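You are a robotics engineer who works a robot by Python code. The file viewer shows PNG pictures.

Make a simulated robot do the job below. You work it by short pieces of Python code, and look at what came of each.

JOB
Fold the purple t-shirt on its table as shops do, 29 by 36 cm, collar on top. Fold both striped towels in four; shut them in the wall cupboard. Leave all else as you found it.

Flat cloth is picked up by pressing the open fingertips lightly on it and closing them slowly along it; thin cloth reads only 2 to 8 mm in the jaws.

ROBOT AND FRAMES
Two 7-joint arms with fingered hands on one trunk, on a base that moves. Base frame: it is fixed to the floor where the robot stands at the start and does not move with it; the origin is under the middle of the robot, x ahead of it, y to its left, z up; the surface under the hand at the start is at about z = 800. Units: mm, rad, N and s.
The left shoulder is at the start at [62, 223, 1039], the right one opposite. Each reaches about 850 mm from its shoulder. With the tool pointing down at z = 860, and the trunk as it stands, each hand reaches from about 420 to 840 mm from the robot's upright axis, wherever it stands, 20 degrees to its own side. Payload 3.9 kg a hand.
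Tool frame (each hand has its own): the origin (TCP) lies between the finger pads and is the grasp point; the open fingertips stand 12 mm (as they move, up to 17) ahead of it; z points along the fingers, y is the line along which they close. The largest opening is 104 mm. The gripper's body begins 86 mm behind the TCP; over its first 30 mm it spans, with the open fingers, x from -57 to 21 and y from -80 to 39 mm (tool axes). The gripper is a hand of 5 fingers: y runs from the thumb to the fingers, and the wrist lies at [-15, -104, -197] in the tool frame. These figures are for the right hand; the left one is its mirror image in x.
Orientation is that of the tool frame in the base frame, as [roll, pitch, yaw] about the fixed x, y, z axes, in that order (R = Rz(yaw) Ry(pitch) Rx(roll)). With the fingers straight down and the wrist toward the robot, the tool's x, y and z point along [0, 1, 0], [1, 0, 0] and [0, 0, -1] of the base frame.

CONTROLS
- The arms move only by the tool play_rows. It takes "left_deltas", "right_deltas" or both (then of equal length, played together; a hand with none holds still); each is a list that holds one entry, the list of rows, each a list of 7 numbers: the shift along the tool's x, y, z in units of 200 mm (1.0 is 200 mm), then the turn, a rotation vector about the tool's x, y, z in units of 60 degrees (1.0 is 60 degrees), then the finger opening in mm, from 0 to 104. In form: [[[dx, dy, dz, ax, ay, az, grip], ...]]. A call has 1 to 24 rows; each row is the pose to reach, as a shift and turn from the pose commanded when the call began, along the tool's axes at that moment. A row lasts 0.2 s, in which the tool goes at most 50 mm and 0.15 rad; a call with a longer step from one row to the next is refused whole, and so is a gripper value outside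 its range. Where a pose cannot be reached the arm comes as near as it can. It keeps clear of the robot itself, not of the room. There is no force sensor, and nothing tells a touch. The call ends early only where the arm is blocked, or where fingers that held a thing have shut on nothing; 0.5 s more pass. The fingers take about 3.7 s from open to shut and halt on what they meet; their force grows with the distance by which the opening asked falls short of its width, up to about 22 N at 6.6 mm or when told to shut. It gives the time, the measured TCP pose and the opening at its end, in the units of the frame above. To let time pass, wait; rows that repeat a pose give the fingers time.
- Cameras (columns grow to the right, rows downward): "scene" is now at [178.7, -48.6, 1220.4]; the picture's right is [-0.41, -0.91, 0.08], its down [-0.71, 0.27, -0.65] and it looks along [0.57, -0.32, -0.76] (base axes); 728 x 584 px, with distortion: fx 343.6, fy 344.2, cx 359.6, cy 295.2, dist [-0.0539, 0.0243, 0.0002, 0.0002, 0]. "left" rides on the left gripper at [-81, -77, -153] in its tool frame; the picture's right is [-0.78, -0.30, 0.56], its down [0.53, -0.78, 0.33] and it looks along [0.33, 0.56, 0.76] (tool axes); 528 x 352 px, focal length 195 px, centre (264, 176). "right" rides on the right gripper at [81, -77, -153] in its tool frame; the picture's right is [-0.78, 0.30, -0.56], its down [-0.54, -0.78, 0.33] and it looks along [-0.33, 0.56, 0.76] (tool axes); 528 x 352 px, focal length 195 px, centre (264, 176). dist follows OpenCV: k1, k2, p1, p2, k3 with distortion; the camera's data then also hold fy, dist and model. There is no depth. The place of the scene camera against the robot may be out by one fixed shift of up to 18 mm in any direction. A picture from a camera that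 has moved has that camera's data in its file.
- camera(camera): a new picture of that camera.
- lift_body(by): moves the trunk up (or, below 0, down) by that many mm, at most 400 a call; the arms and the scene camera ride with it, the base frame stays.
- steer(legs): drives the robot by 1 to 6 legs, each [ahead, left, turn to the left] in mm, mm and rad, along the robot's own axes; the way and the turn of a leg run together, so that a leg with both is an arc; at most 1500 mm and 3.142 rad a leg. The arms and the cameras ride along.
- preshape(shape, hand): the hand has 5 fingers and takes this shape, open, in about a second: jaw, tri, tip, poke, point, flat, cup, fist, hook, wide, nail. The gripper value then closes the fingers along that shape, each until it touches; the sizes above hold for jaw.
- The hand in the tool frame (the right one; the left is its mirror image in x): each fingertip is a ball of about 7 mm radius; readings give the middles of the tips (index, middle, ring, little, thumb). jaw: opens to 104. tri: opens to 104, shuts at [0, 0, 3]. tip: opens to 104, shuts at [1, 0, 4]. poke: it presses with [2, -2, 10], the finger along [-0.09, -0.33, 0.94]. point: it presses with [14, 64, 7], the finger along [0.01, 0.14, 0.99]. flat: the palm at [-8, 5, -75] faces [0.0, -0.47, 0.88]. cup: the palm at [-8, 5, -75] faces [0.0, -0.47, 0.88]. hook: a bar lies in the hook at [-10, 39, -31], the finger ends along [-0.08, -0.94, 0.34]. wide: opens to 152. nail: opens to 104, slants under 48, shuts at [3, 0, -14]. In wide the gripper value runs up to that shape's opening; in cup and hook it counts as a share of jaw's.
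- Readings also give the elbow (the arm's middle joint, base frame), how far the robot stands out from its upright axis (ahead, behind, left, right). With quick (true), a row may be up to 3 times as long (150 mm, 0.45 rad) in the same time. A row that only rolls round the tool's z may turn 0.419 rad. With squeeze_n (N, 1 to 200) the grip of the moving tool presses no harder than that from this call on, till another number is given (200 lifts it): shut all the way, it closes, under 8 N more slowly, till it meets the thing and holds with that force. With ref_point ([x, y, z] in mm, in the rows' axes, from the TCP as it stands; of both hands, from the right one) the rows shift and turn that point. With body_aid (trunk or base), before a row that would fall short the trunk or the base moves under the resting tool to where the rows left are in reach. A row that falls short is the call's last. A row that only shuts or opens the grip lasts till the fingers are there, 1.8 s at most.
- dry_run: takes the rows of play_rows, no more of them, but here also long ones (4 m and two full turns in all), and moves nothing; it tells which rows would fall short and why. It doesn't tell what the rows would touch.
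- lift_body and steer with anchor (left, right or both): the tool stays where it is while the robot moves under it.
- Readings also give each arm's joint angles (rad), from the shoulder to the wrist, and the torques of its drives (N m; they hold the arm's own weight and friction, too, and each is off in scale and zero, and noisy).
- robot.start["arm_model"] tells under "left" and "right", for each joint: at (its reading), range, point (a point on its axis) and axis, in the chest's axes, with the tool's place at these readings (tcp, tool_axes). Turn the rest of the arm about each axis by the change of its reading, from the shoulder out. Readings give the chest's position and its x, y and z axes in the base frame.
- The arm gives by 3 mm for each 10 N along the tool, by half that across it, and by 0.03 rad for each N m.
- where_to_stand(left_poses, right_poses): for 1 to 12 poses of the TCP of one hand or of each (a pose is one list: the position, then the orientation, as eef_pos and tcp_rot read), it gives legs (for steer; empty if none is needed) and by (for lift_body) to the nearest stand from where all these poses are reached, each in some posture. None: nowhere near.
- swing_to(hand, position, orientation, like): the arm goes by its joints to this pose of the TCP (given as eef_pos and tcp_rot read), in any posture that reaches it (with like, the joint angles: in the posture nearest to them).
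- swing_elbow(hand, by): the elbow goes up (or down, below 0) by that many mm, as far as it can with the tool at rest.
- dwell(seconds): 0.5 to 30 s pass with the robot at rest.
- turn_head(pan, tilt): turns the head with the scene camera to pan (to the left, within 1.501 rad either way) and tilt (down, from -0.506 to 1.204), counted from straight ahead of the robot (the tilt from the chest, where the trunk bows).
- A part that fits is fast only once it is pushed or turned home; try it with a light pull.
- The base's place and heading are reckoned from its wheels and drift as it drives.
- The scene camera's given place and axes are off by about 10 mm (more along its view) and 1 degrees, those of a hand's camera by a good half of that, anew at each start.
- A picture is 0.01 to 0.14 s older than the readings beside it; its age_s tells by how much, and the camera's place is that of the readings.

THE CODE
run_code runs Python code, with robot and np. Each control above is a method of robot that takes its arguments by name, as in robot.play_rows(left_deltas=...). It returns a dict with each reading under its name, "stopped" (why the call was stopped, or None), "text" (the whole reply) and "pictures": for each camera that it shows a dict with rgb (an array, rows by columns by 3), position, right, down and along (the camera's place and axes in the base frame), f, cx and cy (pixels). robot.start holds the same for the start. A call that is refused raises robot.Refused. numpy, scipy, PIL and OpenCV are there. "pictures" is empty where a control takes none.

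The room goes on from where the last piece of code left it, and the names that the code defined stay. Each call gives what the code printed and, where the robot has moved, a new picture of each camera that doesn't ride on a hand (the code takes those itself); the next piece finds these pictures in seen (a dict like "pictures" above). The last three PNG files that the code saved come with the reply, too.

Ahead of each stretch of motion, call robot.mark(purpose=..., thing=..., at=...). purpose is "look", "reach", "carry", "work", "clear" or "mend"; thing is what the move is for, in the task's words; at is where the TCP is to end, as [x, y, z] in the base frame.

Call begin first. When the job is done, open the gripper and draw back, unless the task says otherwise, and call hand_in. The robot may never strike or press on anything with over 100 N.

Request:
begin()

```text
The code runs in /workdir/runs/start0.
time: 0.0
left_eef_pos: [436.9, -0.3, 1013.2]
left_tcp_rot: [-3.14, 0.0, 1.571]
left_opening: 103.7
left_shape: jaw
left_fingertips: [[-6.4, 58.6, 3.1], [11.3, 58.8, 4.5], [27.9, 60.4, 0.0], [43.0, 57.1, -19.1], [0.0, -59.4, 1.5]]
left_joint angles: [2.22, 0.354, -1.464, 1.977, 1.435, -1.676, 1.606]
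left_joint torques: [14.23, 0.71, 5.61, -2.57, -0.83, 0.09, 0.05]
left_elbow: [342.0, 318.0, 1183.0]
right_eef_pos: [440.7, -430.0, 1017.4]
right_tcp_rot: [-3.14, -0.002, 1.571]
right_opening: 103.7
right_shape: jaw
right_fingertips: [[5.8, 58.0, 2.4], [-10.8, 58.7, 3.8], [-28.2, 59.2, -0.2], [-43.2, 56.5, -18.8], [-0.4, -59.2, 2.9]]
right_joint angles: [0.393, 1.806, 0.201, 1.927, 1.691, -1.271, 0.41]
right_joint torques: [5.63, 13.0, 6.46, -2.18, -0.45, 0.81, 0.15]
right_elbow: [65.0, -541.0, 1122.0]
trunk travel left (down, up): [-165.0, 226.0]
robot x, y, heading: [1.6, 0.4, 0.001]
stands out: [520.0, 430.0, 380.0, 610.0]
chest position: [24.0, -1.9, 1045.9]
chest axes: [[0.9831, 0.0003, -0.183], [0.0, 1.0, 0.0018], [0.183, -0.0018, 0.9831]]
head pan, tilt: [-0.433, 0.7]
at 0 s; pictures: scene
```

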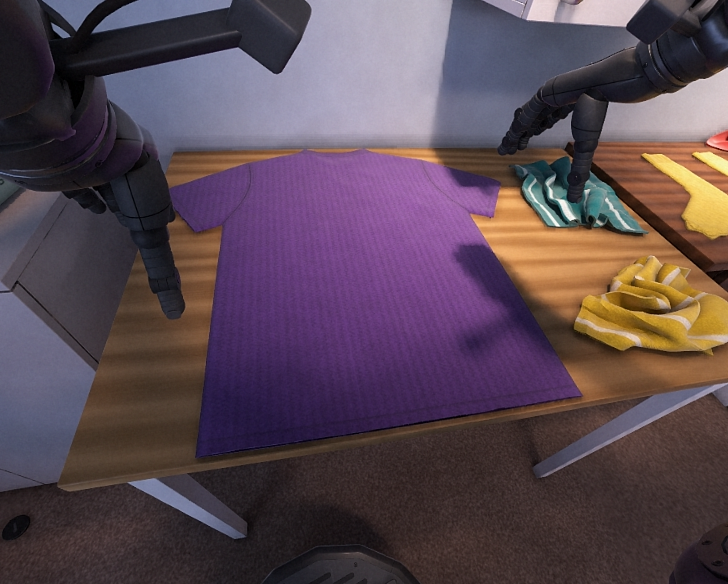

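```python
import json
s=robot.start
for k,v in s.items():
    if k=='pictures':
        for c,p in v.items():
            print(c,{a:(b if a!='rgb' else b.shape) for a,b in p.items()})
    elif k!='text': print(k,v)
print([m for m in dir(robot) if not m.startswith('_')])
import os; print(os.listdir('.'))
```

```text
stopped None
time 0.0
left_eef_pos [436.9, -0.3, 1013.2]
left_tcp_rot [-3.14, 0.0, 1.571]
left_opening 103.7
left_shape jaw
left_fingertips [[-6.4, 58.6, 3.1], [11.3, 58.8, 4.5], [27.9, 60.4, 0.0], [43.0, 57.1, -19.1], [0.0, -59.4, 1.5]]
left_joint angles [2.22, 0.354, -1.464, 1.977, 1.435, -1.676, 1.606]
left_joint torques [14.23, 0.71, 5.61, -2.57, -0.83, 0.09, 0.05]
left_elbow [342.0, 318.0, 1183.0]
right_eef_pos [440.7, -430.0, 1017.4]
right_tcp_rot [-3.14, -0.002, 1.571]
right_opening 103.7
right_shape jaw
right_fingertips [[5.8, 58.0, 2.4], [-10.8, 58.7, 3.8], [-28.2, 59.2, -0.2], [-43.2, 56.5, -18.8], [-0.4, -59.2, 2.9]]
right_joint angles [0.393, 1.806, 0.201, 1.927, 1.691, -1.271, 0.41]
right_joint torques [5.63, 13.0, 6.46, -2.18, -0.45, 0.81, 0.15]
right_elbow [65.0, -541.0, 1122.0]
trunk travel left (down, up) [-165.0, 226.0]
robot x, y, heading [1.6, 0.4, 0.001]
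stands out [520.0, 430.0, 380.0, 610.0]
chest position [24.0, -1.9, 1045.9]
chest axes [[0.9831, 0.0003, -0.183], [0.0, 1.0, 0.0018], [0.183, -0.0018, 0.9831]]
head pan, tilt [-0.433, 0.7]
scene {'position': array([ 178.7,  -48.6, 1220.4]), 'right': array([-0.4126, -0.9078,  0.0751]), 'down': array([-0.7144,  0.2713, -0.645 ]), 'along': array([ 0.5652, -0.3198, -0.7604]), 'f': 343.6, 'cx': 359.6, 'cy': 295.2, 'fy': 344.2, 'dist': array([-0.0539,  0.0243,  0.0002,  0.0002,  0.    ]), 'model': 'radial', 'age_s': 0.103, 'rgb': (584, 728, 3)}
right {'position': array([ 364.5, -349.4, 1171.1]), 'right': array([ 0.2983, -0.777 ,  0.5543]), 'down': array([-0.7767, -0.5352, -0.3321]), 'along': array([ 0.5546, -0.3314, -0.7632]), 'f': 194.7, 'cx': 264.0, 'cy': 176.0, 'age_s': 0.11, 'rgb': (352, 528, 3)}
left {'position': array([ 361.7,  -81.4, 1166.3]), 'right': array([-0.2963, -0.7754, -0.5577]), 'down': array([-0.778 ,  0.5347, -0.3299]), 'along': array([ 0.554 ,  0.3361, -0.7616]), 'f': 194.7, 'cx': 264.0, 'cy': 176.0, 'age_s': 0.119, 'rgb': (352, 528, 3)}
arm_model {'left': {'at': [2.22076, 0.355, -1.46398, 1.97676, 1.43431, -1.67604, 1.6064], 'range': [[-1.15192, 2.96706], [-0.40143, 2.56563], [-2.56563, 2.56563], [0.03491, 2.51327], [-2.86234, 2.86234], [-2.00713, 2.00713], [-3.00197, 3.00197]], 'point': [[38.7, 155.4, 0.2], [38.7, 225.0, 0.0], [112.1, 259.2, 55.8], [287.3, 320.4, 191.9], [292.8, 223.3, 209.3], [271.9, 19.0, 219.1], [312.5, 18.9, 182.0]], 'axis': [[-0.0003, -1.0, 0.0018], [-0.6061, 0.0016, 0.7954], [-0.7459, -0.3484, -0.5677], [0.6321, -0.1016, -0.7682], [0.1017, 0.9937, -0.0477], [-0.6751, 0.0337, -0.7369], [-0.7373, 0.0022, 0.6756]], 'slides': [False, False, False, False, False, False, False], 'tcp': [410.6, 3.4, 44.3], 'tool_axes': [[0.0003, 1.0, -0.0029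], [0.9832, 0.0002, 0.1823], [0.1823, -0.0029, -0.9832]]}, 'right': {'at': [0.39305, 1.80554, 0.20141, 1.92632, 1.6921, -1.27147, 0.41033], 'range': [[-1.15192, 2.96706], [-0.40143, 2.56563], [-2.56563, 2.56563], [0.03491, 2.51327], [-2.86234, 2.86234], [-2.00713, 2.00713], [-3.00197, 3.00197]], 'point': [[38.6, -151.6, 0.7], [38.6, -221.1, 0.9], [29.8, -316.7, 22.1], [25.8, -538.7, 82.9], [108.2, -519.5, 134.0], [274.6, -440.9, 225.6], [315.2, -440.9, 188.5]], 'axis': [[-0.0003, -1.0, 0.0018], [-0.9233, -0.0004, -0.3841], [-0.0897, -0.9721, 0.2166], [-0.5506, 0.2296, 0.8026], [0.8093, 0.3826, 0.4457], [0.2699, -0.9161, 0.2965], [0.7372, -0.0015, -0.6756]], 'slides': [False, False, False, False, False, False, False], 'tcp': [413.3, -426.3, 50.7], 'tool_axes': [[-0.0004, 1.0, -0.0026], [0.9833, 0.0008, 0.1822], [0.1822, -0.0025, -0.9833]]}}
['Refused', 'start']
['now.json', '.link', '.new', '.mark', '.shown', 'printed.txt', 'pics']
at 0 s; pictures: none, as the robot has not moved
```

```python
import numpy as np, cv2
from PIL import Image
from scipy.spatial.transform import Rotation as Rot
np.set_printoptions(precision=1,suppress=True,linewidth=160)
def save(p,name,sc=2,crop=None):
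    im=p['rgb'] if isinstance(p,dict) else p
    if crop: im=im[crop[1]:crop[3],crop[0]:crop[2]]
    im=cv2.resize(np.ascontiguousarray(im),None,fx=sc,fy=sc,interpolation=cv2.INTER_CUBIC)
    Image.fromarray(im).save(name+'.png')
def KD(p):
    K=np.array([[p['f'],0,p['cx']],[0,p.get('fy',p['f']),p['cy']],[0,0,1.]])
    return K,np.array(p.get('dist',np.zeros(5)),float)
def ray(p,u,v):
    K,D=KD(p)
    x,y=cv2.undistortPoints(np.array([[[u,v]]],float),K,D)[0,0]
    d=x*p['right']+y*p['down']+p['along']
    return d/np.linalg.norm(d)
def px2w(p,u,v,z=800):
    d=ray(p,u,v); o=np.array(p['position'],float)
    return o+d*(z-o[2])/d[2]
def w2px(p,P):
    K,D=KD(p); P=np.atleast_2d(np.array(P,float))-p['position']
    c=np.stack([P@p['right'],P@p['down'],P@p['along']],1)
    x=c[:,0]/c[:,2];y=c[:,1]/c[:,2];r2=x*x+y*y
    k=1+D[0]*r2+D[1]*r2*r2+D[4]*r2**3
    xd=x*k+2*D[2]*x*y+D[3]*(r2+2*x*x); yd=y*k+D[2]*(r2+2*y*y)+2*D[3]*x*y
    out=np.stack([K[0,0]*xd+K[0,2],K[1,1]*yd+K[1,2]],1)
    out[(c[:,2]<=0)|(r2>3.5)]=-1e4
    return out
def ortho(p,x0,x1,y0,y1,z=800,s=1.0,name=None,grid=50):
    # top view: up = +x, left = +y
    xs=np.arange(x1,x0,-1/s); ys=np.arange(y1,y0,-1/s)
    X,Y=np.meshgrid(xs,ys,indexing='ij')
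    uv=w2px(p,np.stack([X.ravel(),Y.ravel(),np.full(X.size,z)],1)).astype(np.float32)
    im=cv2.remap(p['rgb'],uv[:,0].reshape(X.shape),uv[:,1].reshape(X.shape),cv2.INTER_CUBIC)
    if name:
        g=im.copy()
        if grid:
            ov=g.copy()
            for x in np.arange(np.ceil(x0/grid)*grid,x1,grid):
                r=int(round((x1-x)*s)); cv2.line(ov,(0,r),(g.shape[1],r),(255,255,255),1)
            for y in np.arange(np.ceil(y0/grid)*grid,y1,grid):
                c=int(round((y1-y)*s)); cv2.line(ov,(c,0),(c,g.shape[0]),(255,255,255),1)
            g=cv2.addWeighted(g,0.8,ov,0.2,0)
            for x in np.arange(np.ceil(x0/grid)*grid,x1,grid):
                r=int(round((x1-x)*s)); cv2.putText(g,str(int(x)),(2,r-2),0,0.4,(255,255,255),1)
            for y in np.arange(np.ceil(y0/grid)*grid,y1,grid):
                c=int(round((y1-y)*s)); cv2.putText(g,str(int(y)),(c+2,12),0,0.35,(255,255,255),1)
        Image.fromarray(g).save(name+'.png')
    return im
def tri(obs):
    A=np.zeros((3,3));b=np.zeros(3)
    for p,u,v in obs:
        d=ray(p,u,v);M=np.eye(3)-np.outer(d,d);A+=M;b+=M@p['position']
    P=np.linalg.solve(A,b)
    return P,[float(np.linalg.norm(np.cross(P-p['position'],ray(p,u,v)))) for p,u,v in obs]
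P0=robot.start['pictures']
save(P0['scene'],'a');save(P0['left'],'b');save(P0['right'],'c')
```

```text
at 0 s; pictures: a.png, b.png, c.png
```

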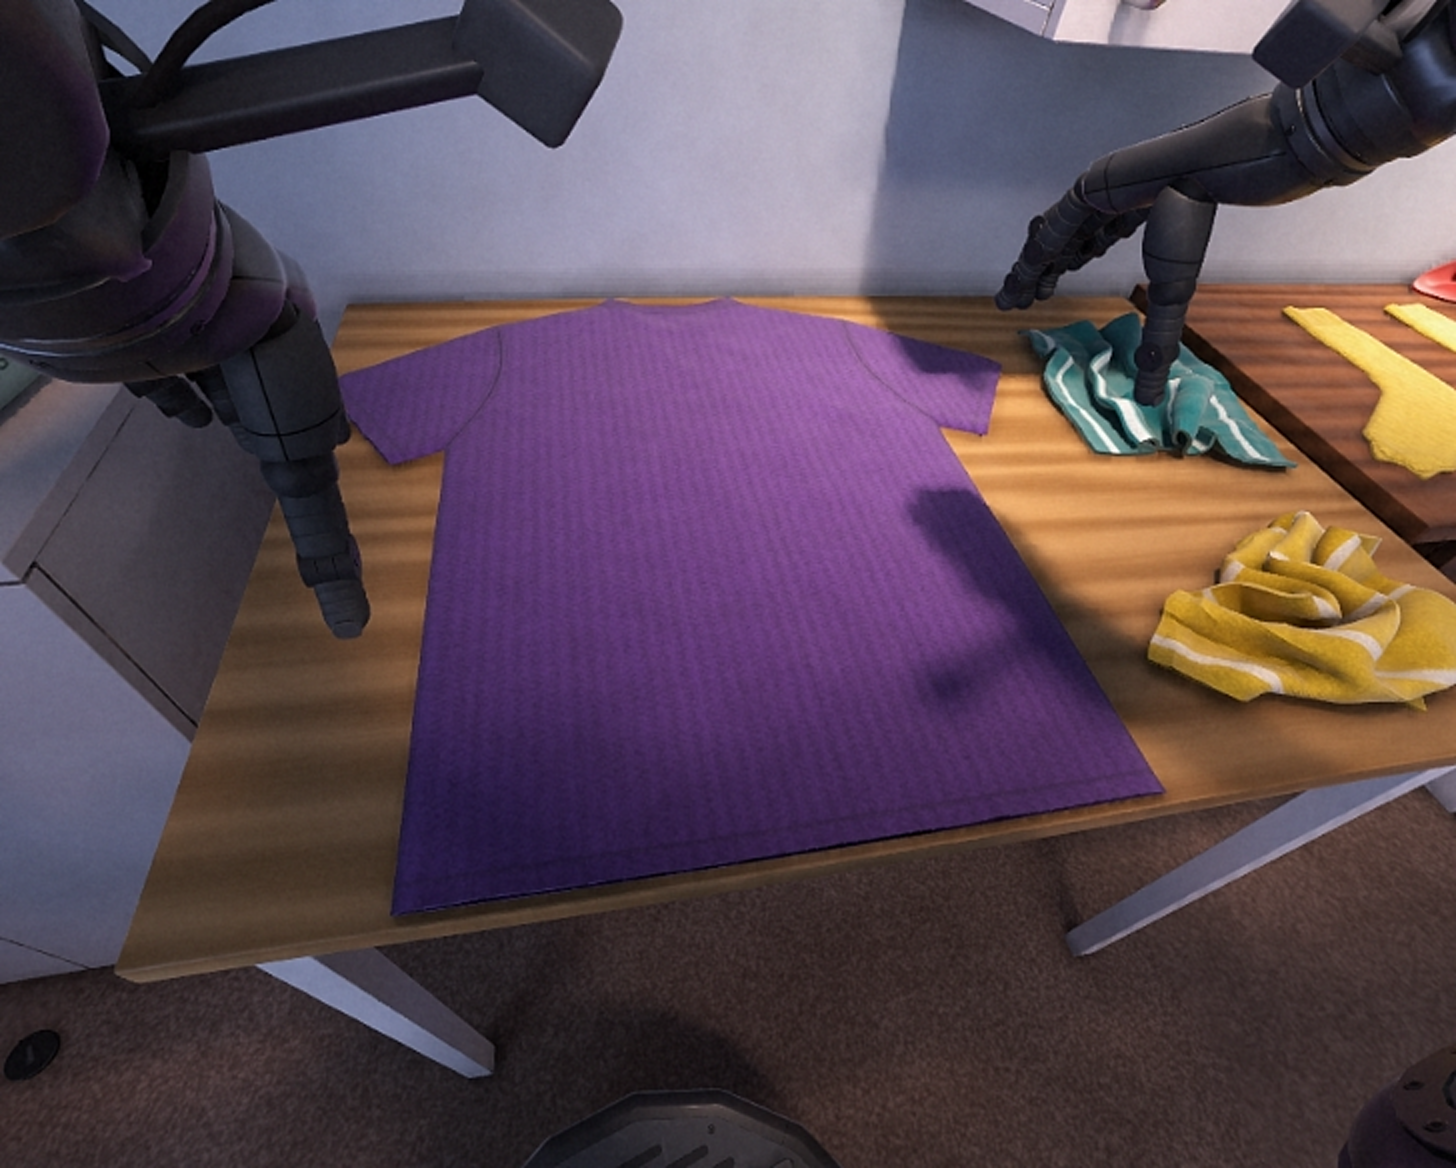

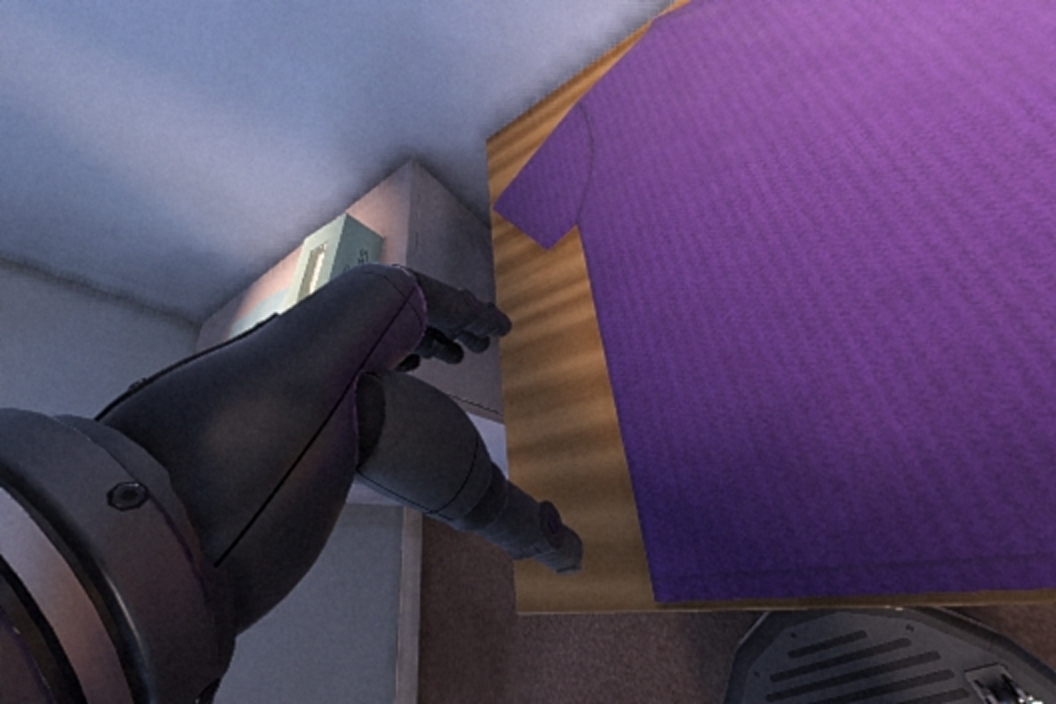

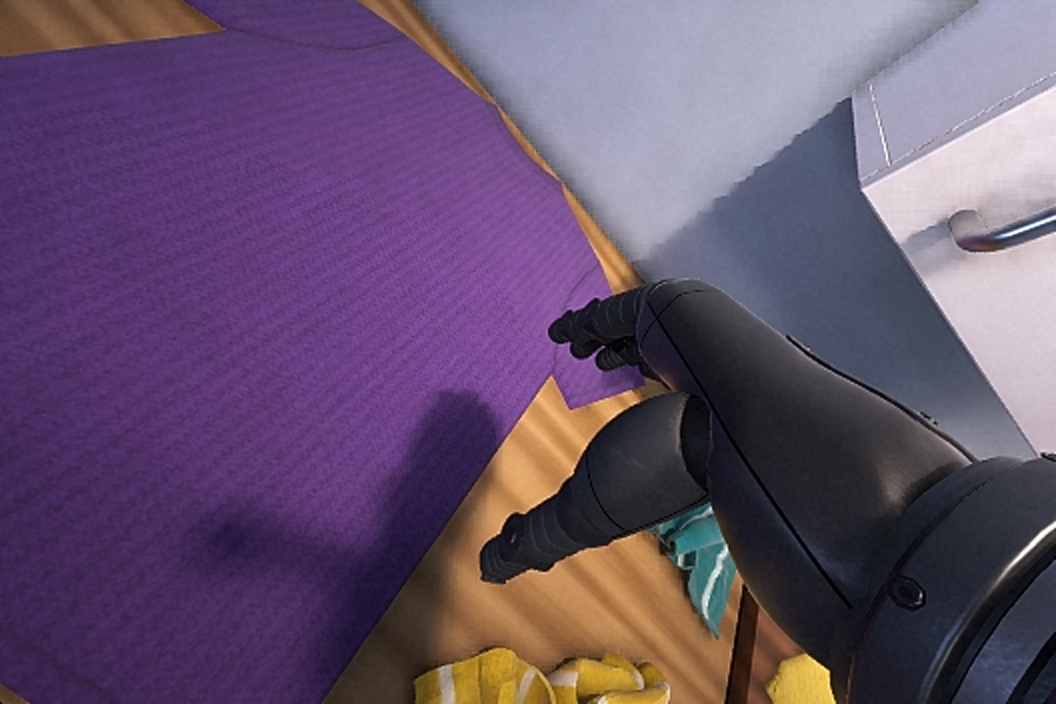

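```python
ortho(P0['scene'],0,1200,-1100,400,name='a',s=0.9,grid=100)
robot.mark(purpose="look",thing="towels and wall cupboard",at=[440.7,-430,1017.4])
r=robot.turn_head(pan=-0.95,tilt=0.25)
print(r['text'])
S1=r['pictures']['scene'] if r['pictures'] else robot.camera(camera='scene')['pictures']['scene']
save(S1,'b')
```

```text
time: 1.3
left_eef_pos: [436.5, -0.3, 1013.0]
left_tcp_rot: [-3.138, -0.002, 1.571]
left_opening: 103.7
left_shape: jaw
left_fingertips: [[-6.4, 58.6, 3.1], [11.3, 58.8, 4.5], [27.9, 60.4, 0.0], [43.0, 57.1, -19.1], [0.0, -59.4, 1.5]]
left_joint angles: [2.22, 0.354, -1.464, 1.977, 1.435, -1.677, 1.607]
left_joint torques: [14.44, 0.72, 5.84, -2.79, -0.84, 0.08, 0.09]
left_elbow: [342.0, 318.0, 1183.0]
right_eef_pos: [440.4, -430.1, 1017.2]
right_tcp_rot: [-3.138, -0.002, 1.573]
right_opening: 103.7
right_shape: jaw
right_fingertips: [[5.8, 58.0, 2.4], [-10.8, 58.7, 3.8], [-28.2, 59.2, -0.2], [-43.2, 56.5, -18.8], [-0.4, -59.2, 2.9]]
right_joint angles: [0.394, 1.805, 0.201, 1.927, 1.693, -1.272, 0.41]
right_joint torques: [6.01, 12.95, 6.8, -2.03, -0.43, 0.77, 0.19]
right_elbow: [65.0, -541.0, 1121.0]
trunk travel left (down, up): [-165.0, 226.0]
robot x, y, heading: [1.6, 0.4, 0.001]
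stands out: [520.0, 430.0, 380.0, 610.0]
chest position: [23.9, -2.0, 1045.9]
chest axes: [[0.9831, 0.0004, -0.183], [0.0, 1.0, 0.0019], [0.183, -0.0018, 0.9831]]
head pan, tilt: [-0.949, 0.25]
at 1 s; pictures: scene, a.png, b.png
```

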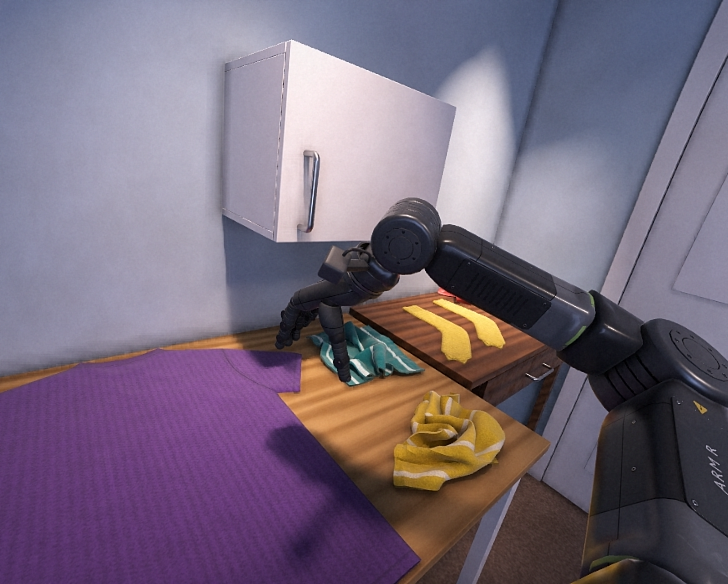

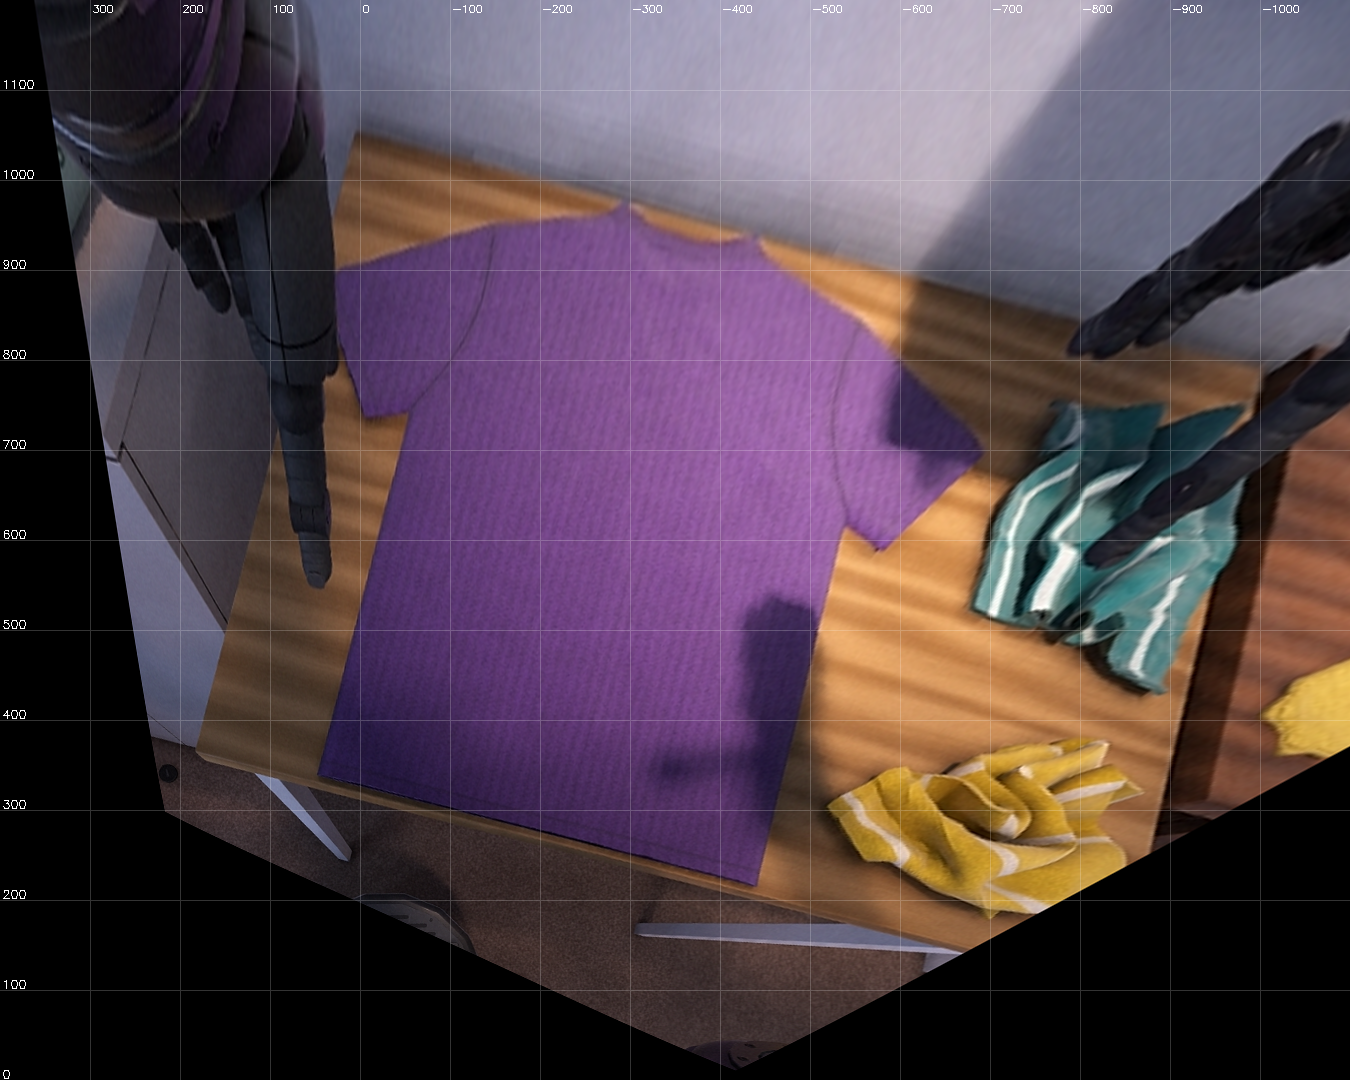

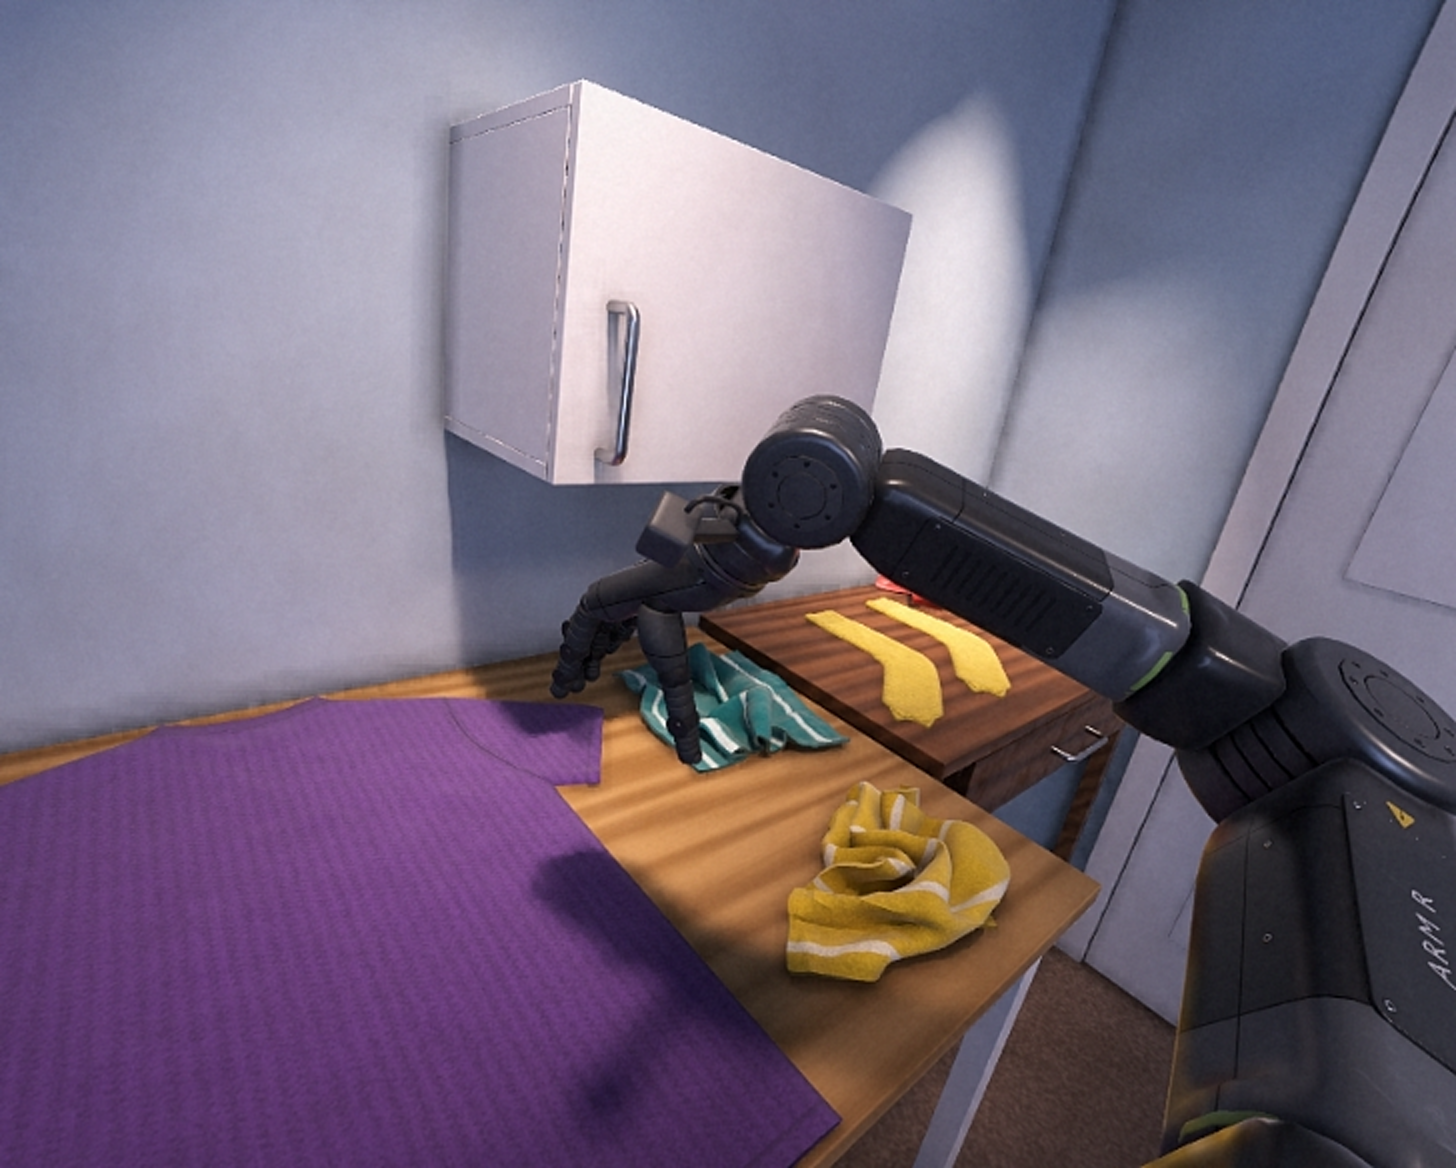

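```python
S0,L0,R0=P0['scene'],P0['left'],P0['right']
def h(p,u,v,sc=2): return (p,(u+0.5)/sc-0.5,(v+0.5)/sc-0.5)
pts={
'tabNL':[h(S0,115,970),h(L0,517,611)],
'hemL':[h(S0,392,914),h(L0,655,601)],
'tabFL':[h(S0,349,304),h(L0,487,141)],
'pitL':[h(S0,443,451),h(L0,578,226),h(R0,226,31)],
'pitL_hand':[h(L0,578,226),h(R0,226,31)],
'slLlow':[h(S0,390,465),h(L0,548,249)],
'slLup':[h(S0,339,378),h(L0,493,207)],
'pitR':[h(S0,940,428),h(R0,553,375),h(S1,556,785)],
'slRlow':[h(S0,988,435),h(R0,570,409),h(S1,601,784)],
'colL':[h(S0,612,298),h(R0,497,105),h(L0,655,17),h(S1,160,727)],
'colR':[h(S0,728,297),h(R0,562,183),h(S1,317,696)],
'hemR':[h(S0,1165,792),h(S1,841,1120)],
'cupBL':[h(R0,862,190),h(S1,553,484),h(S0,1056,40)],
'cupBLwall':[h(R0,851,96),h(S1,445,428)],
'handle_low':[h(R0,965,228),h(S1,602,456)],
}
for k,o in pts.items():
    P,e=tri(o); print(k,P,np.array(e),[px2w(*a)[:2] for a in o])
```

```text
tabNL [378.4 198.8 780.3] [4.8 4.8] [array([366.7, 182.9]), array([379.3, 189.9])]
hemL [347.6  54.9 784.8] [4.4 4.4] [array([339.9,  47.1]), array([349.4,  53.7])]
tabFL [1050.     4.6  805.4] [3.9 3.9] [array([1053.2,    3.2]), array([1067.8,    8.5])]
pitL [767.5 -50.  783.2] [3.9 2.3 2.5] [array([740.4, -52.5]), array([750.1, -49.2]), array([753.6, -61.2])]
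pitL_hand [771.4 -47.4 781.4] [1.1 1.1] [array([750.1, -49.2]), array([753.6, -61.2])]
slLlow [775.2   1.8 773.8] [4.1 4.1] [array([736.2,  -4.4]), array([751. ,  -0.4])]
slLup [800.6  19.9 863.2] [7.1 7.1] [array([896.4,  26.6]), array([905.2,  47.7])]
pitR [ 643.8 -569.6  771.5] [1.6 2.9 2.1] [array([ 613.6, -538. ]), array([ 626.9, -553.5]), array([ 613.9, -541.9])]
slRlow [ 608.9 -607.5  776.2] [3.1 3.7 4.4] [array([ 586.7, -581.9]), array([ 598.2, -592. ]), array([ 582.6, -579.1])]
colL [1014.8 -303.7  782.4] [6.  8.3 4.4 7.8] [array([ 975.3, -297.2]), array([1001.2, -304.9]), array([ 989.2, -290.8]), array([ 970.1, -292.7])]
colR [ 982.1 -461.8  777.6] [2.5 8.1 5.7] [array([ 936.6, -439.5]), array([ 961.4, -456.8]), array([ 934.9, -442.4])]
hemR [ 214.2 -436.8  802.6] [1. 1.] [array([ 215.4, -439.5]), array([ 213.5, -438.5])]
cupBL [ 632.  -529.1 1131.3] [5.1 2.7 2.4] [array([ 3172.7, -2264.6]), array([ 1670.1, -1460.5]), array([ 2265. , -2255.3])]
cupBLwall [ 906.7 -601.9 1130.9] [6.4 6.4] [array([ 6072.9, -3054.7]), array([ 2503.9, -1653.7])]
handle_low [ 594.3 -553.2 1162.7] [3.7 3.7] [array([ 12195.2, -11077. ]), array([ 1940.7, -1929.5])]
at 1 s; pictures: none, as the robot has not moved
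```

```python
import time
def tips_w(rd,side):
    R=Rot.from_euler('xyz',rd[side+'_tcp_rot']).as_matrix()
    return np.array(rd[side+'_eef_pos'])+np.array(rd[side+'_fingertips'])@R.T
def montage(items,name,half=14,sc=8,cols=6):
    tiles=[]
    for it in items:
        p,u,v=it[:3]; lab=it[3] if len(it)>3 else ''
        M=np.array([[sc,0,half*sc-u*sc],[0,sc,half*sc-v*sc]],float)
        im=(255*(p['rgb']/255.)**0.7).astype(np.uint8)
        t=cv2.warpAffine(im,M,(2*half*sc,2*half*sc),flags=cv2.INTER_CUBIC)
        c=half*sc
        for a,b in [((c-12,c),(c-4,c)),((c+4,c),(c+12,c)),((c,c-12),(c,c-4)),((c,c+4),(c,c+12))]: cv2.line(t,a,b,(0,255,0),1)
        cv2.putText(t,f'{lab} {u:.1f},{v:.1f}',(2,12),0,0.4,(255,255,0),1)
        t[-1]=0;t[:,-1]=0
        tiles.append(t)
    while len(tiles)%cols: tiles.append(np.zeros_like(tiles[0]))
    Image.fromarray(np.vstack([np.hstack(tiles[i:i+cols]) for i in range(0,len(tiles),cols)])).save(name+'.png')
rd0=robot.start; rd1=r
it=[]
for p,rd,side,ks,n in [(S0,rd0,'left',[4],'S0'),(S0,rd0,'right',[0,4],'S0'),(S1,rd1,'right',[0,4],'S1'),(L0,rd0,'left',[0,4],'L'),(R0,rd0,'right',[0,4],'R')]:
    for k in ks:
        u,v=w2px(p,tips_w(rd,side)[k])[0]; it.append((p,u,v,f'{n}{side[0]}{k}'))
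montage(it,'a',half=18,sc=7,cols=5)
it=[]
for k,o in pts.items():
    if 'hand' in k: continue
    for a in o: it.append((*a,k))
montage(it,'b',half=11,sc=8,cols=8)
save(S0,'c',sc=6,crop=(230,135,450,215))
```

```text
at 1 s; pictures: a.png, b.png, c.png
```

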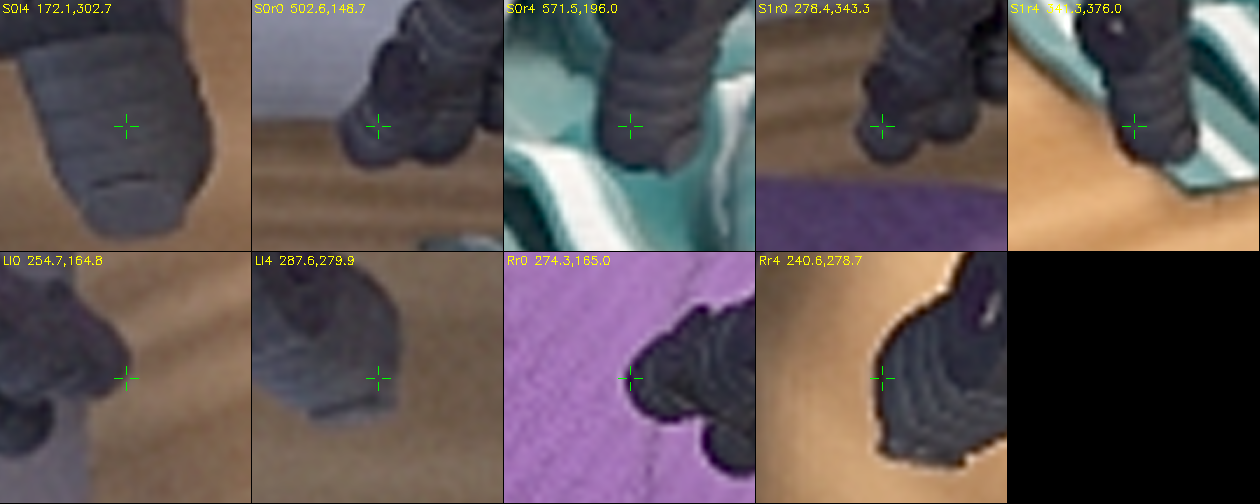

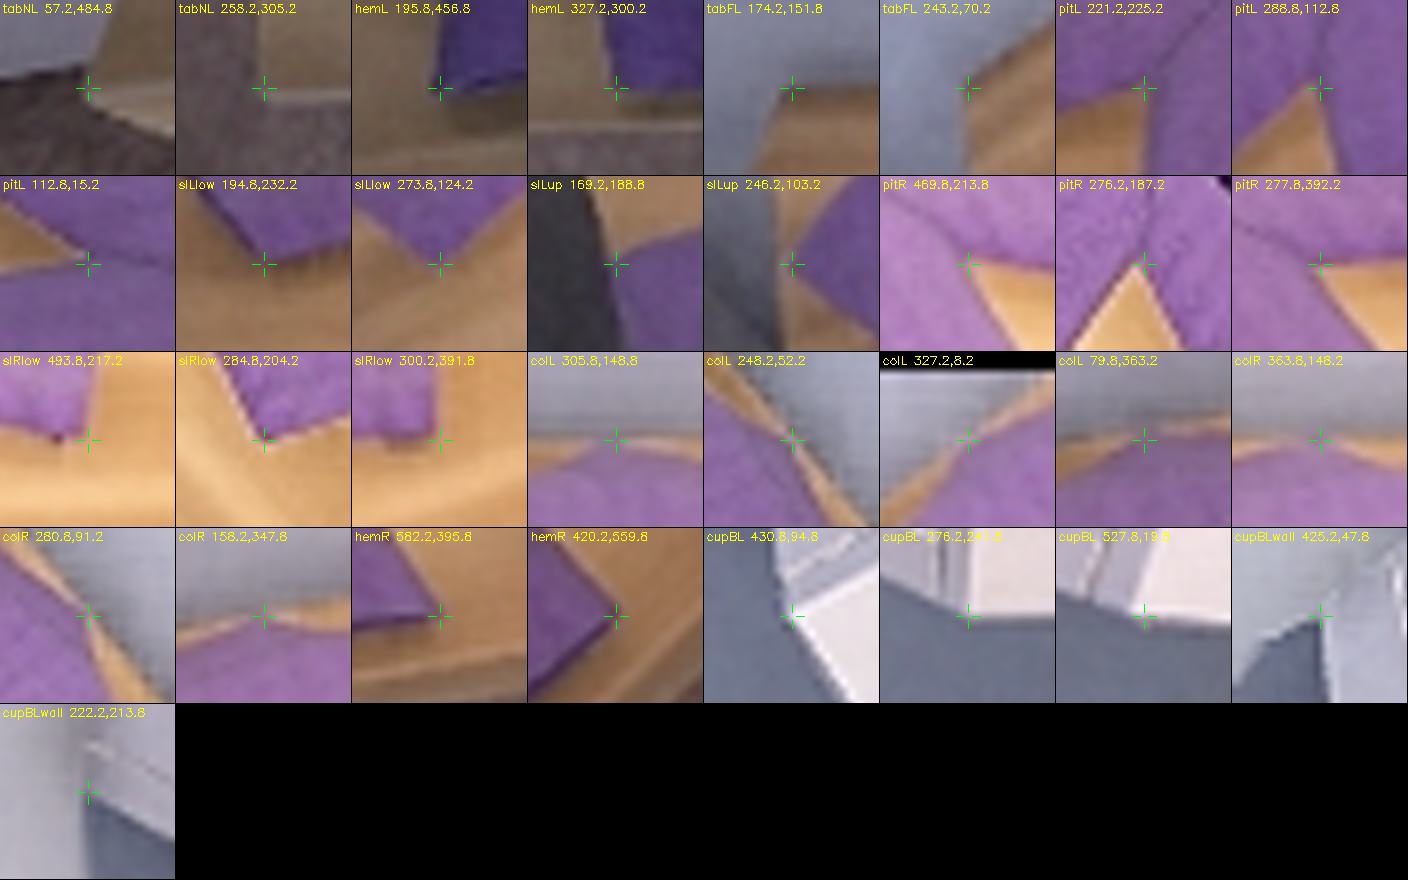

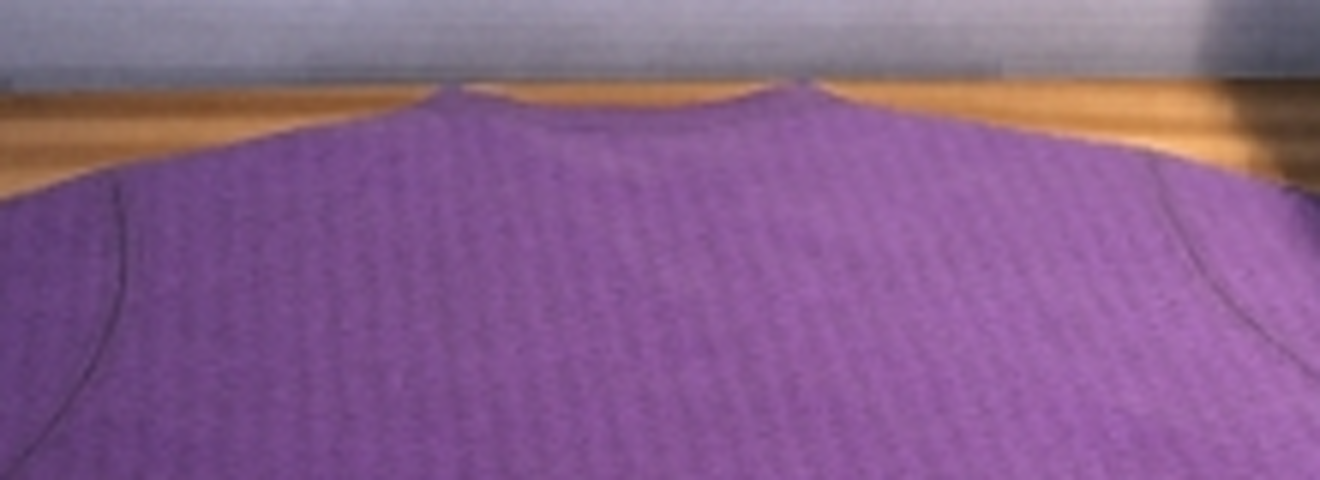

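```python
from scipy.optimize import least_squares
CAL={'scene':np.zeros(6),'left':np.zeros(6),'right':np.zeros(6)}
def corr(p,cam,c=None):
    c=CAL[cam] if c is None else c
    A=np.stack([p['right'],p['down'],p['along']],1)
    U,_,Vt=np.linalg.svd(A);A=U@Vt
    q=dict(p); q['position']=np.array(p['position'])+A@c[:3]
    B=A@Rot.from_rotvec(c[3:]).as_matrix()
    q['right'],q['down'],q['along']=B[:,0],B[:,1],B[:,2]
    return q
camof={id(S0):'scene',id(S1):'scene',id(L0):'left',id(R0):'right'}
OB={ # name:(dz above table or None, obs)
'tabNL':(0,[(S0,56.6,484.0),(L0,257.6,305.2)]),
'hemL':(3,[(S0,195.0,457.0),(L0,327.0,300.2)]),
'tabFL':(0,[(S0,173.0,151.8),(L0,243,70.2)]),
'pitL':(3,[(S0,221.4,225.2),(L0,288.4,112.0),(R0,113.0,15.0)]),
'slLlow':(3,[(S0,195.2,232.2),(L0,273.8,124.4)]),
'pitR':(3,[(S0,469.6,213.3),(R0,275.8,186.4),(S1,277.4,392.2)]),
'slRlow':(3,[(S0,493.2,217.2),(R0,284.6,204.4),(S1,299.8,391.8)]),
'colL':(3,[(S0,305.4,148.8),(R0,248.2,52.2),(L0,327.2,8.2),(S1,80.3,362.2)]),
'colR':(3,[(S0,363.4,148.2),(R0,280.8,91.2),(S1,158.8,347.8)]),
'hemR':(3,[(S0,582.2,395.8),(S1,420.2,559.8)]),
'cupBL':(None,[(R0,430.8,94.8),(S1,276.2,241.8),(S0,526.0,19.6)]),
}
FX=[(S0,tips_w(rd0,'left')[4],173.5,308,3),(S0,tips_w(rd0,'right')[0],501.8,149.6,1.5),(S0,tips_w(rd0,'right')[4],574.3,196.5,1.5),
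    (S1,tips_w(rd1,'right')[0],278.9,344.5,1.5),(S1,tips_w(rd1,'right')[4],344.2,376.3,1.5),
    (L0,tips_w(rd0,'left')[0],250,163,2.5),(R0,tips_w(rd0,'right')[0],279,166,2.5),(L0,tips_w(rd0,'left')[4],283,279.5,3),(R0,tips_w(rd0,'right')[4],246.5,283,3)]
def BA(OB,FX,zt=800,zs=20):
    names=list(OB); cams=['scene','left','right']
    X0=[tri(OB[n][1])[0] if OB[n][0] is None else px2w(*OB[n][1][0]) for n in names]
    x0=np.concatenate([np.zeros(18),[zt],np.ravel(X0)])
    sg={'scene':np.array([8,8,12,.012,.012,.012]),'left':np.array([4,4,6,.008,.008,.008]),'right':np.array([4,4,6,.008,.008,.008])}
    def f(x):
        C={c:x[6*i:6*i+6] for i,c in enumerate(cams)}; res=[C[c]/sg[c] for c in cams]; res.append([(x[18]-zt)/zs])
        cache={}
        def cp(p):
            if id(p) not in cache: cache[id(p)]=corr(p,camof[id(p)],C[camof[id(p)]])
            return cache[id(p)]
        for i,n in enumerate(names):
            P=x[19+3*i:22+3*i]
            if OB[n][0] is not None: res.append([(P[2]-x[18]-OB[n][0])/1.5])
            for p,u,v in OB[n][1]: res.append((w2px(cp(p),P)[0]-[u,v])/0.6)
        for p,P,u,v,s in FX: res.append((w2px(cp(p),P)[0]-[u,v])/s)
        return np.concatenate(res)
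    so=least_squares(f,x0,x_scale='jac',loss='soft_l1')
    cov=np.linalg.inv(so.jac.T@so.jac)
    x=so.x
    print('cost',so.cost,'ztable',x[18],'+-',cov[18,18]**.5)
    for i,c in enumerate(cams): CAL[c]=x[6*i:6*i+6]; print(c,CAL[c][:3],np.degrees(CAL[c][3:]).round(2).tolist())
    return {n:x[19+3*i:22+3*i] for i,n in enumerate(names)},x[18]
W,ZT=BA(OB,FX)
for k,v in W.items(): print(k,v)
```

```text
cost 9.396638090821536 ztable 788.0095882366243 +- 3.697973597680166
scene [-1.9 -1.3  0.9] [0.11, -0.08, 0.21]
left [ 3.8  1.4 -0.1] [0.11, 0.21, -0.19]
right [-2.6 -1.4  2.9] [-0.24, -0.58, 0.0]
tabNL [377.8 192.6 787.9]
hemL [347.4  51.9 791.1]
tabFL [1087.6    8.2  788. ]
pitL [758.4 -52.4 790.8]
slLlow [754.6  -3.  790.9]
pitR [ 628.3 -549.1  791.1]
slRlow [ 597.6 -589.   791.4]
colL [1000.2 -299.7  791.1]
colR [ 960.2 -451.2  790.6]
hemR [ 219.  -444.6  791.1]
cupBL [ 648.8 -539.7 1126.8]
at 1 s; pictures: none, as the robot has not moved
```

```python
TH=np.radians(-14.53)
RT=Rot.from_euler('z',TH).as_matrix()
hc=(W['hemL']+W['hemR'])/2
e=RT.T@(W['tabNL']-hc)
OT=hc+RT@np.array([e[0],0,0]); OT[2]=0
def T2B(P): return np.array(P,float)@RT.T+OT
def B2T(P): return (np.array(P,float)-OT)@RT
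def camT(p,cam):
    q=corr(p,cam); q['position']=B2T(q['position'])
    for k in ('right','down','along'): q[k]=RT.T@q[k]
    return q
for k,v in W.items(): print(k,B2T(v))
print('robot',B2T([0,0,0]))
s0=camT(S0,'scene');s1=camT(S1,'scene');l0=camT(L0,'left');r0=camT(R0,'right')
ortho(s0,-60,800,-800,480,z=ZT+3,s=1.1,name='a')
ortho(s1,-60,800,-1100,100,z=ZT+3,s=1.1,name='b')
cb=B2T(W['cupBL'])
def px2x(p,u,v,x):
    d=ray(p,u,v);o=p['position'];return o+d*(x-o[0])/d[0]
def px2y(p,u,v,y):
    d=ray(p,u,v);o=p['position'];return o+d*(y-o[1])/d[1]
for n,(u,v) in {'TL':(583,80),'TR':(912,212),'BL':(553,484)}.items(): print(n,px2x(*h(s1,u,v),cb[0]))
for n,(u,v) in {'TLw':(450,125),'BLw':(445,428)}.items(): print(n,px2y(*h(s1,u,v),cb[1]))
print('handle',tri([h(r0,965,228),h(s1,602,456)]))
for z in (150,200,250,300,350): print('base front',z,tri([h(s0,660,1090),h(l0,885,607)])[0],px2w(*h(s0,660,1090),z=z)); break
print(tri([h(s0,711,1128),h(l0,909,629)]))
print('legs',px2w(*h(s0,485,1075),z=0),px2w(*h(s0,1078,952),z=0))
```

```text
tabNL [ -0.  400.3 787.9]
hemL [  5.8 256.4 791.1]
tabFL [733.4 399.8 788. ]
pitL [429.9 258.6 790.8]
slLlow [413.8 305.4 790.9]
pitR [ 428.6 -254.8  791.1]
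slRlow [ 408.8 -301.2  791.4]
colL [726.   79.9 791.1]
colR [725.3 -76.8 790.6]
hemR [   6.1 -256.4  791.1]
cupBL [ 446.1 -240.7 1126.8]
robot [-317.4  119.     0. ]
TL [ 446.1 -241.9 1454. ]
TR [ 446.1 -686.2 1453.3]
BL [ 446.1 -240.2 1127.1]
TLw [ 743.6 -240.7 1455.3]
BLw [ 742.9 -240.7 1124.3]
handle (array([ 442.1, -289.8, 1155.1]), [1.694495881968501, 1.6944958819685003])
base front 150 [-68.4  93.6 334.9] [-59.3 105.5 150. ]
(array([-110.5,   53.6,  222.4]), [1.1451024896110729, 1.1451024896110764])
legs [  9.8 352.4   0. ] [  18.1 -617.3    0. ]
at 1 s; pictures: a.png, b.png
```

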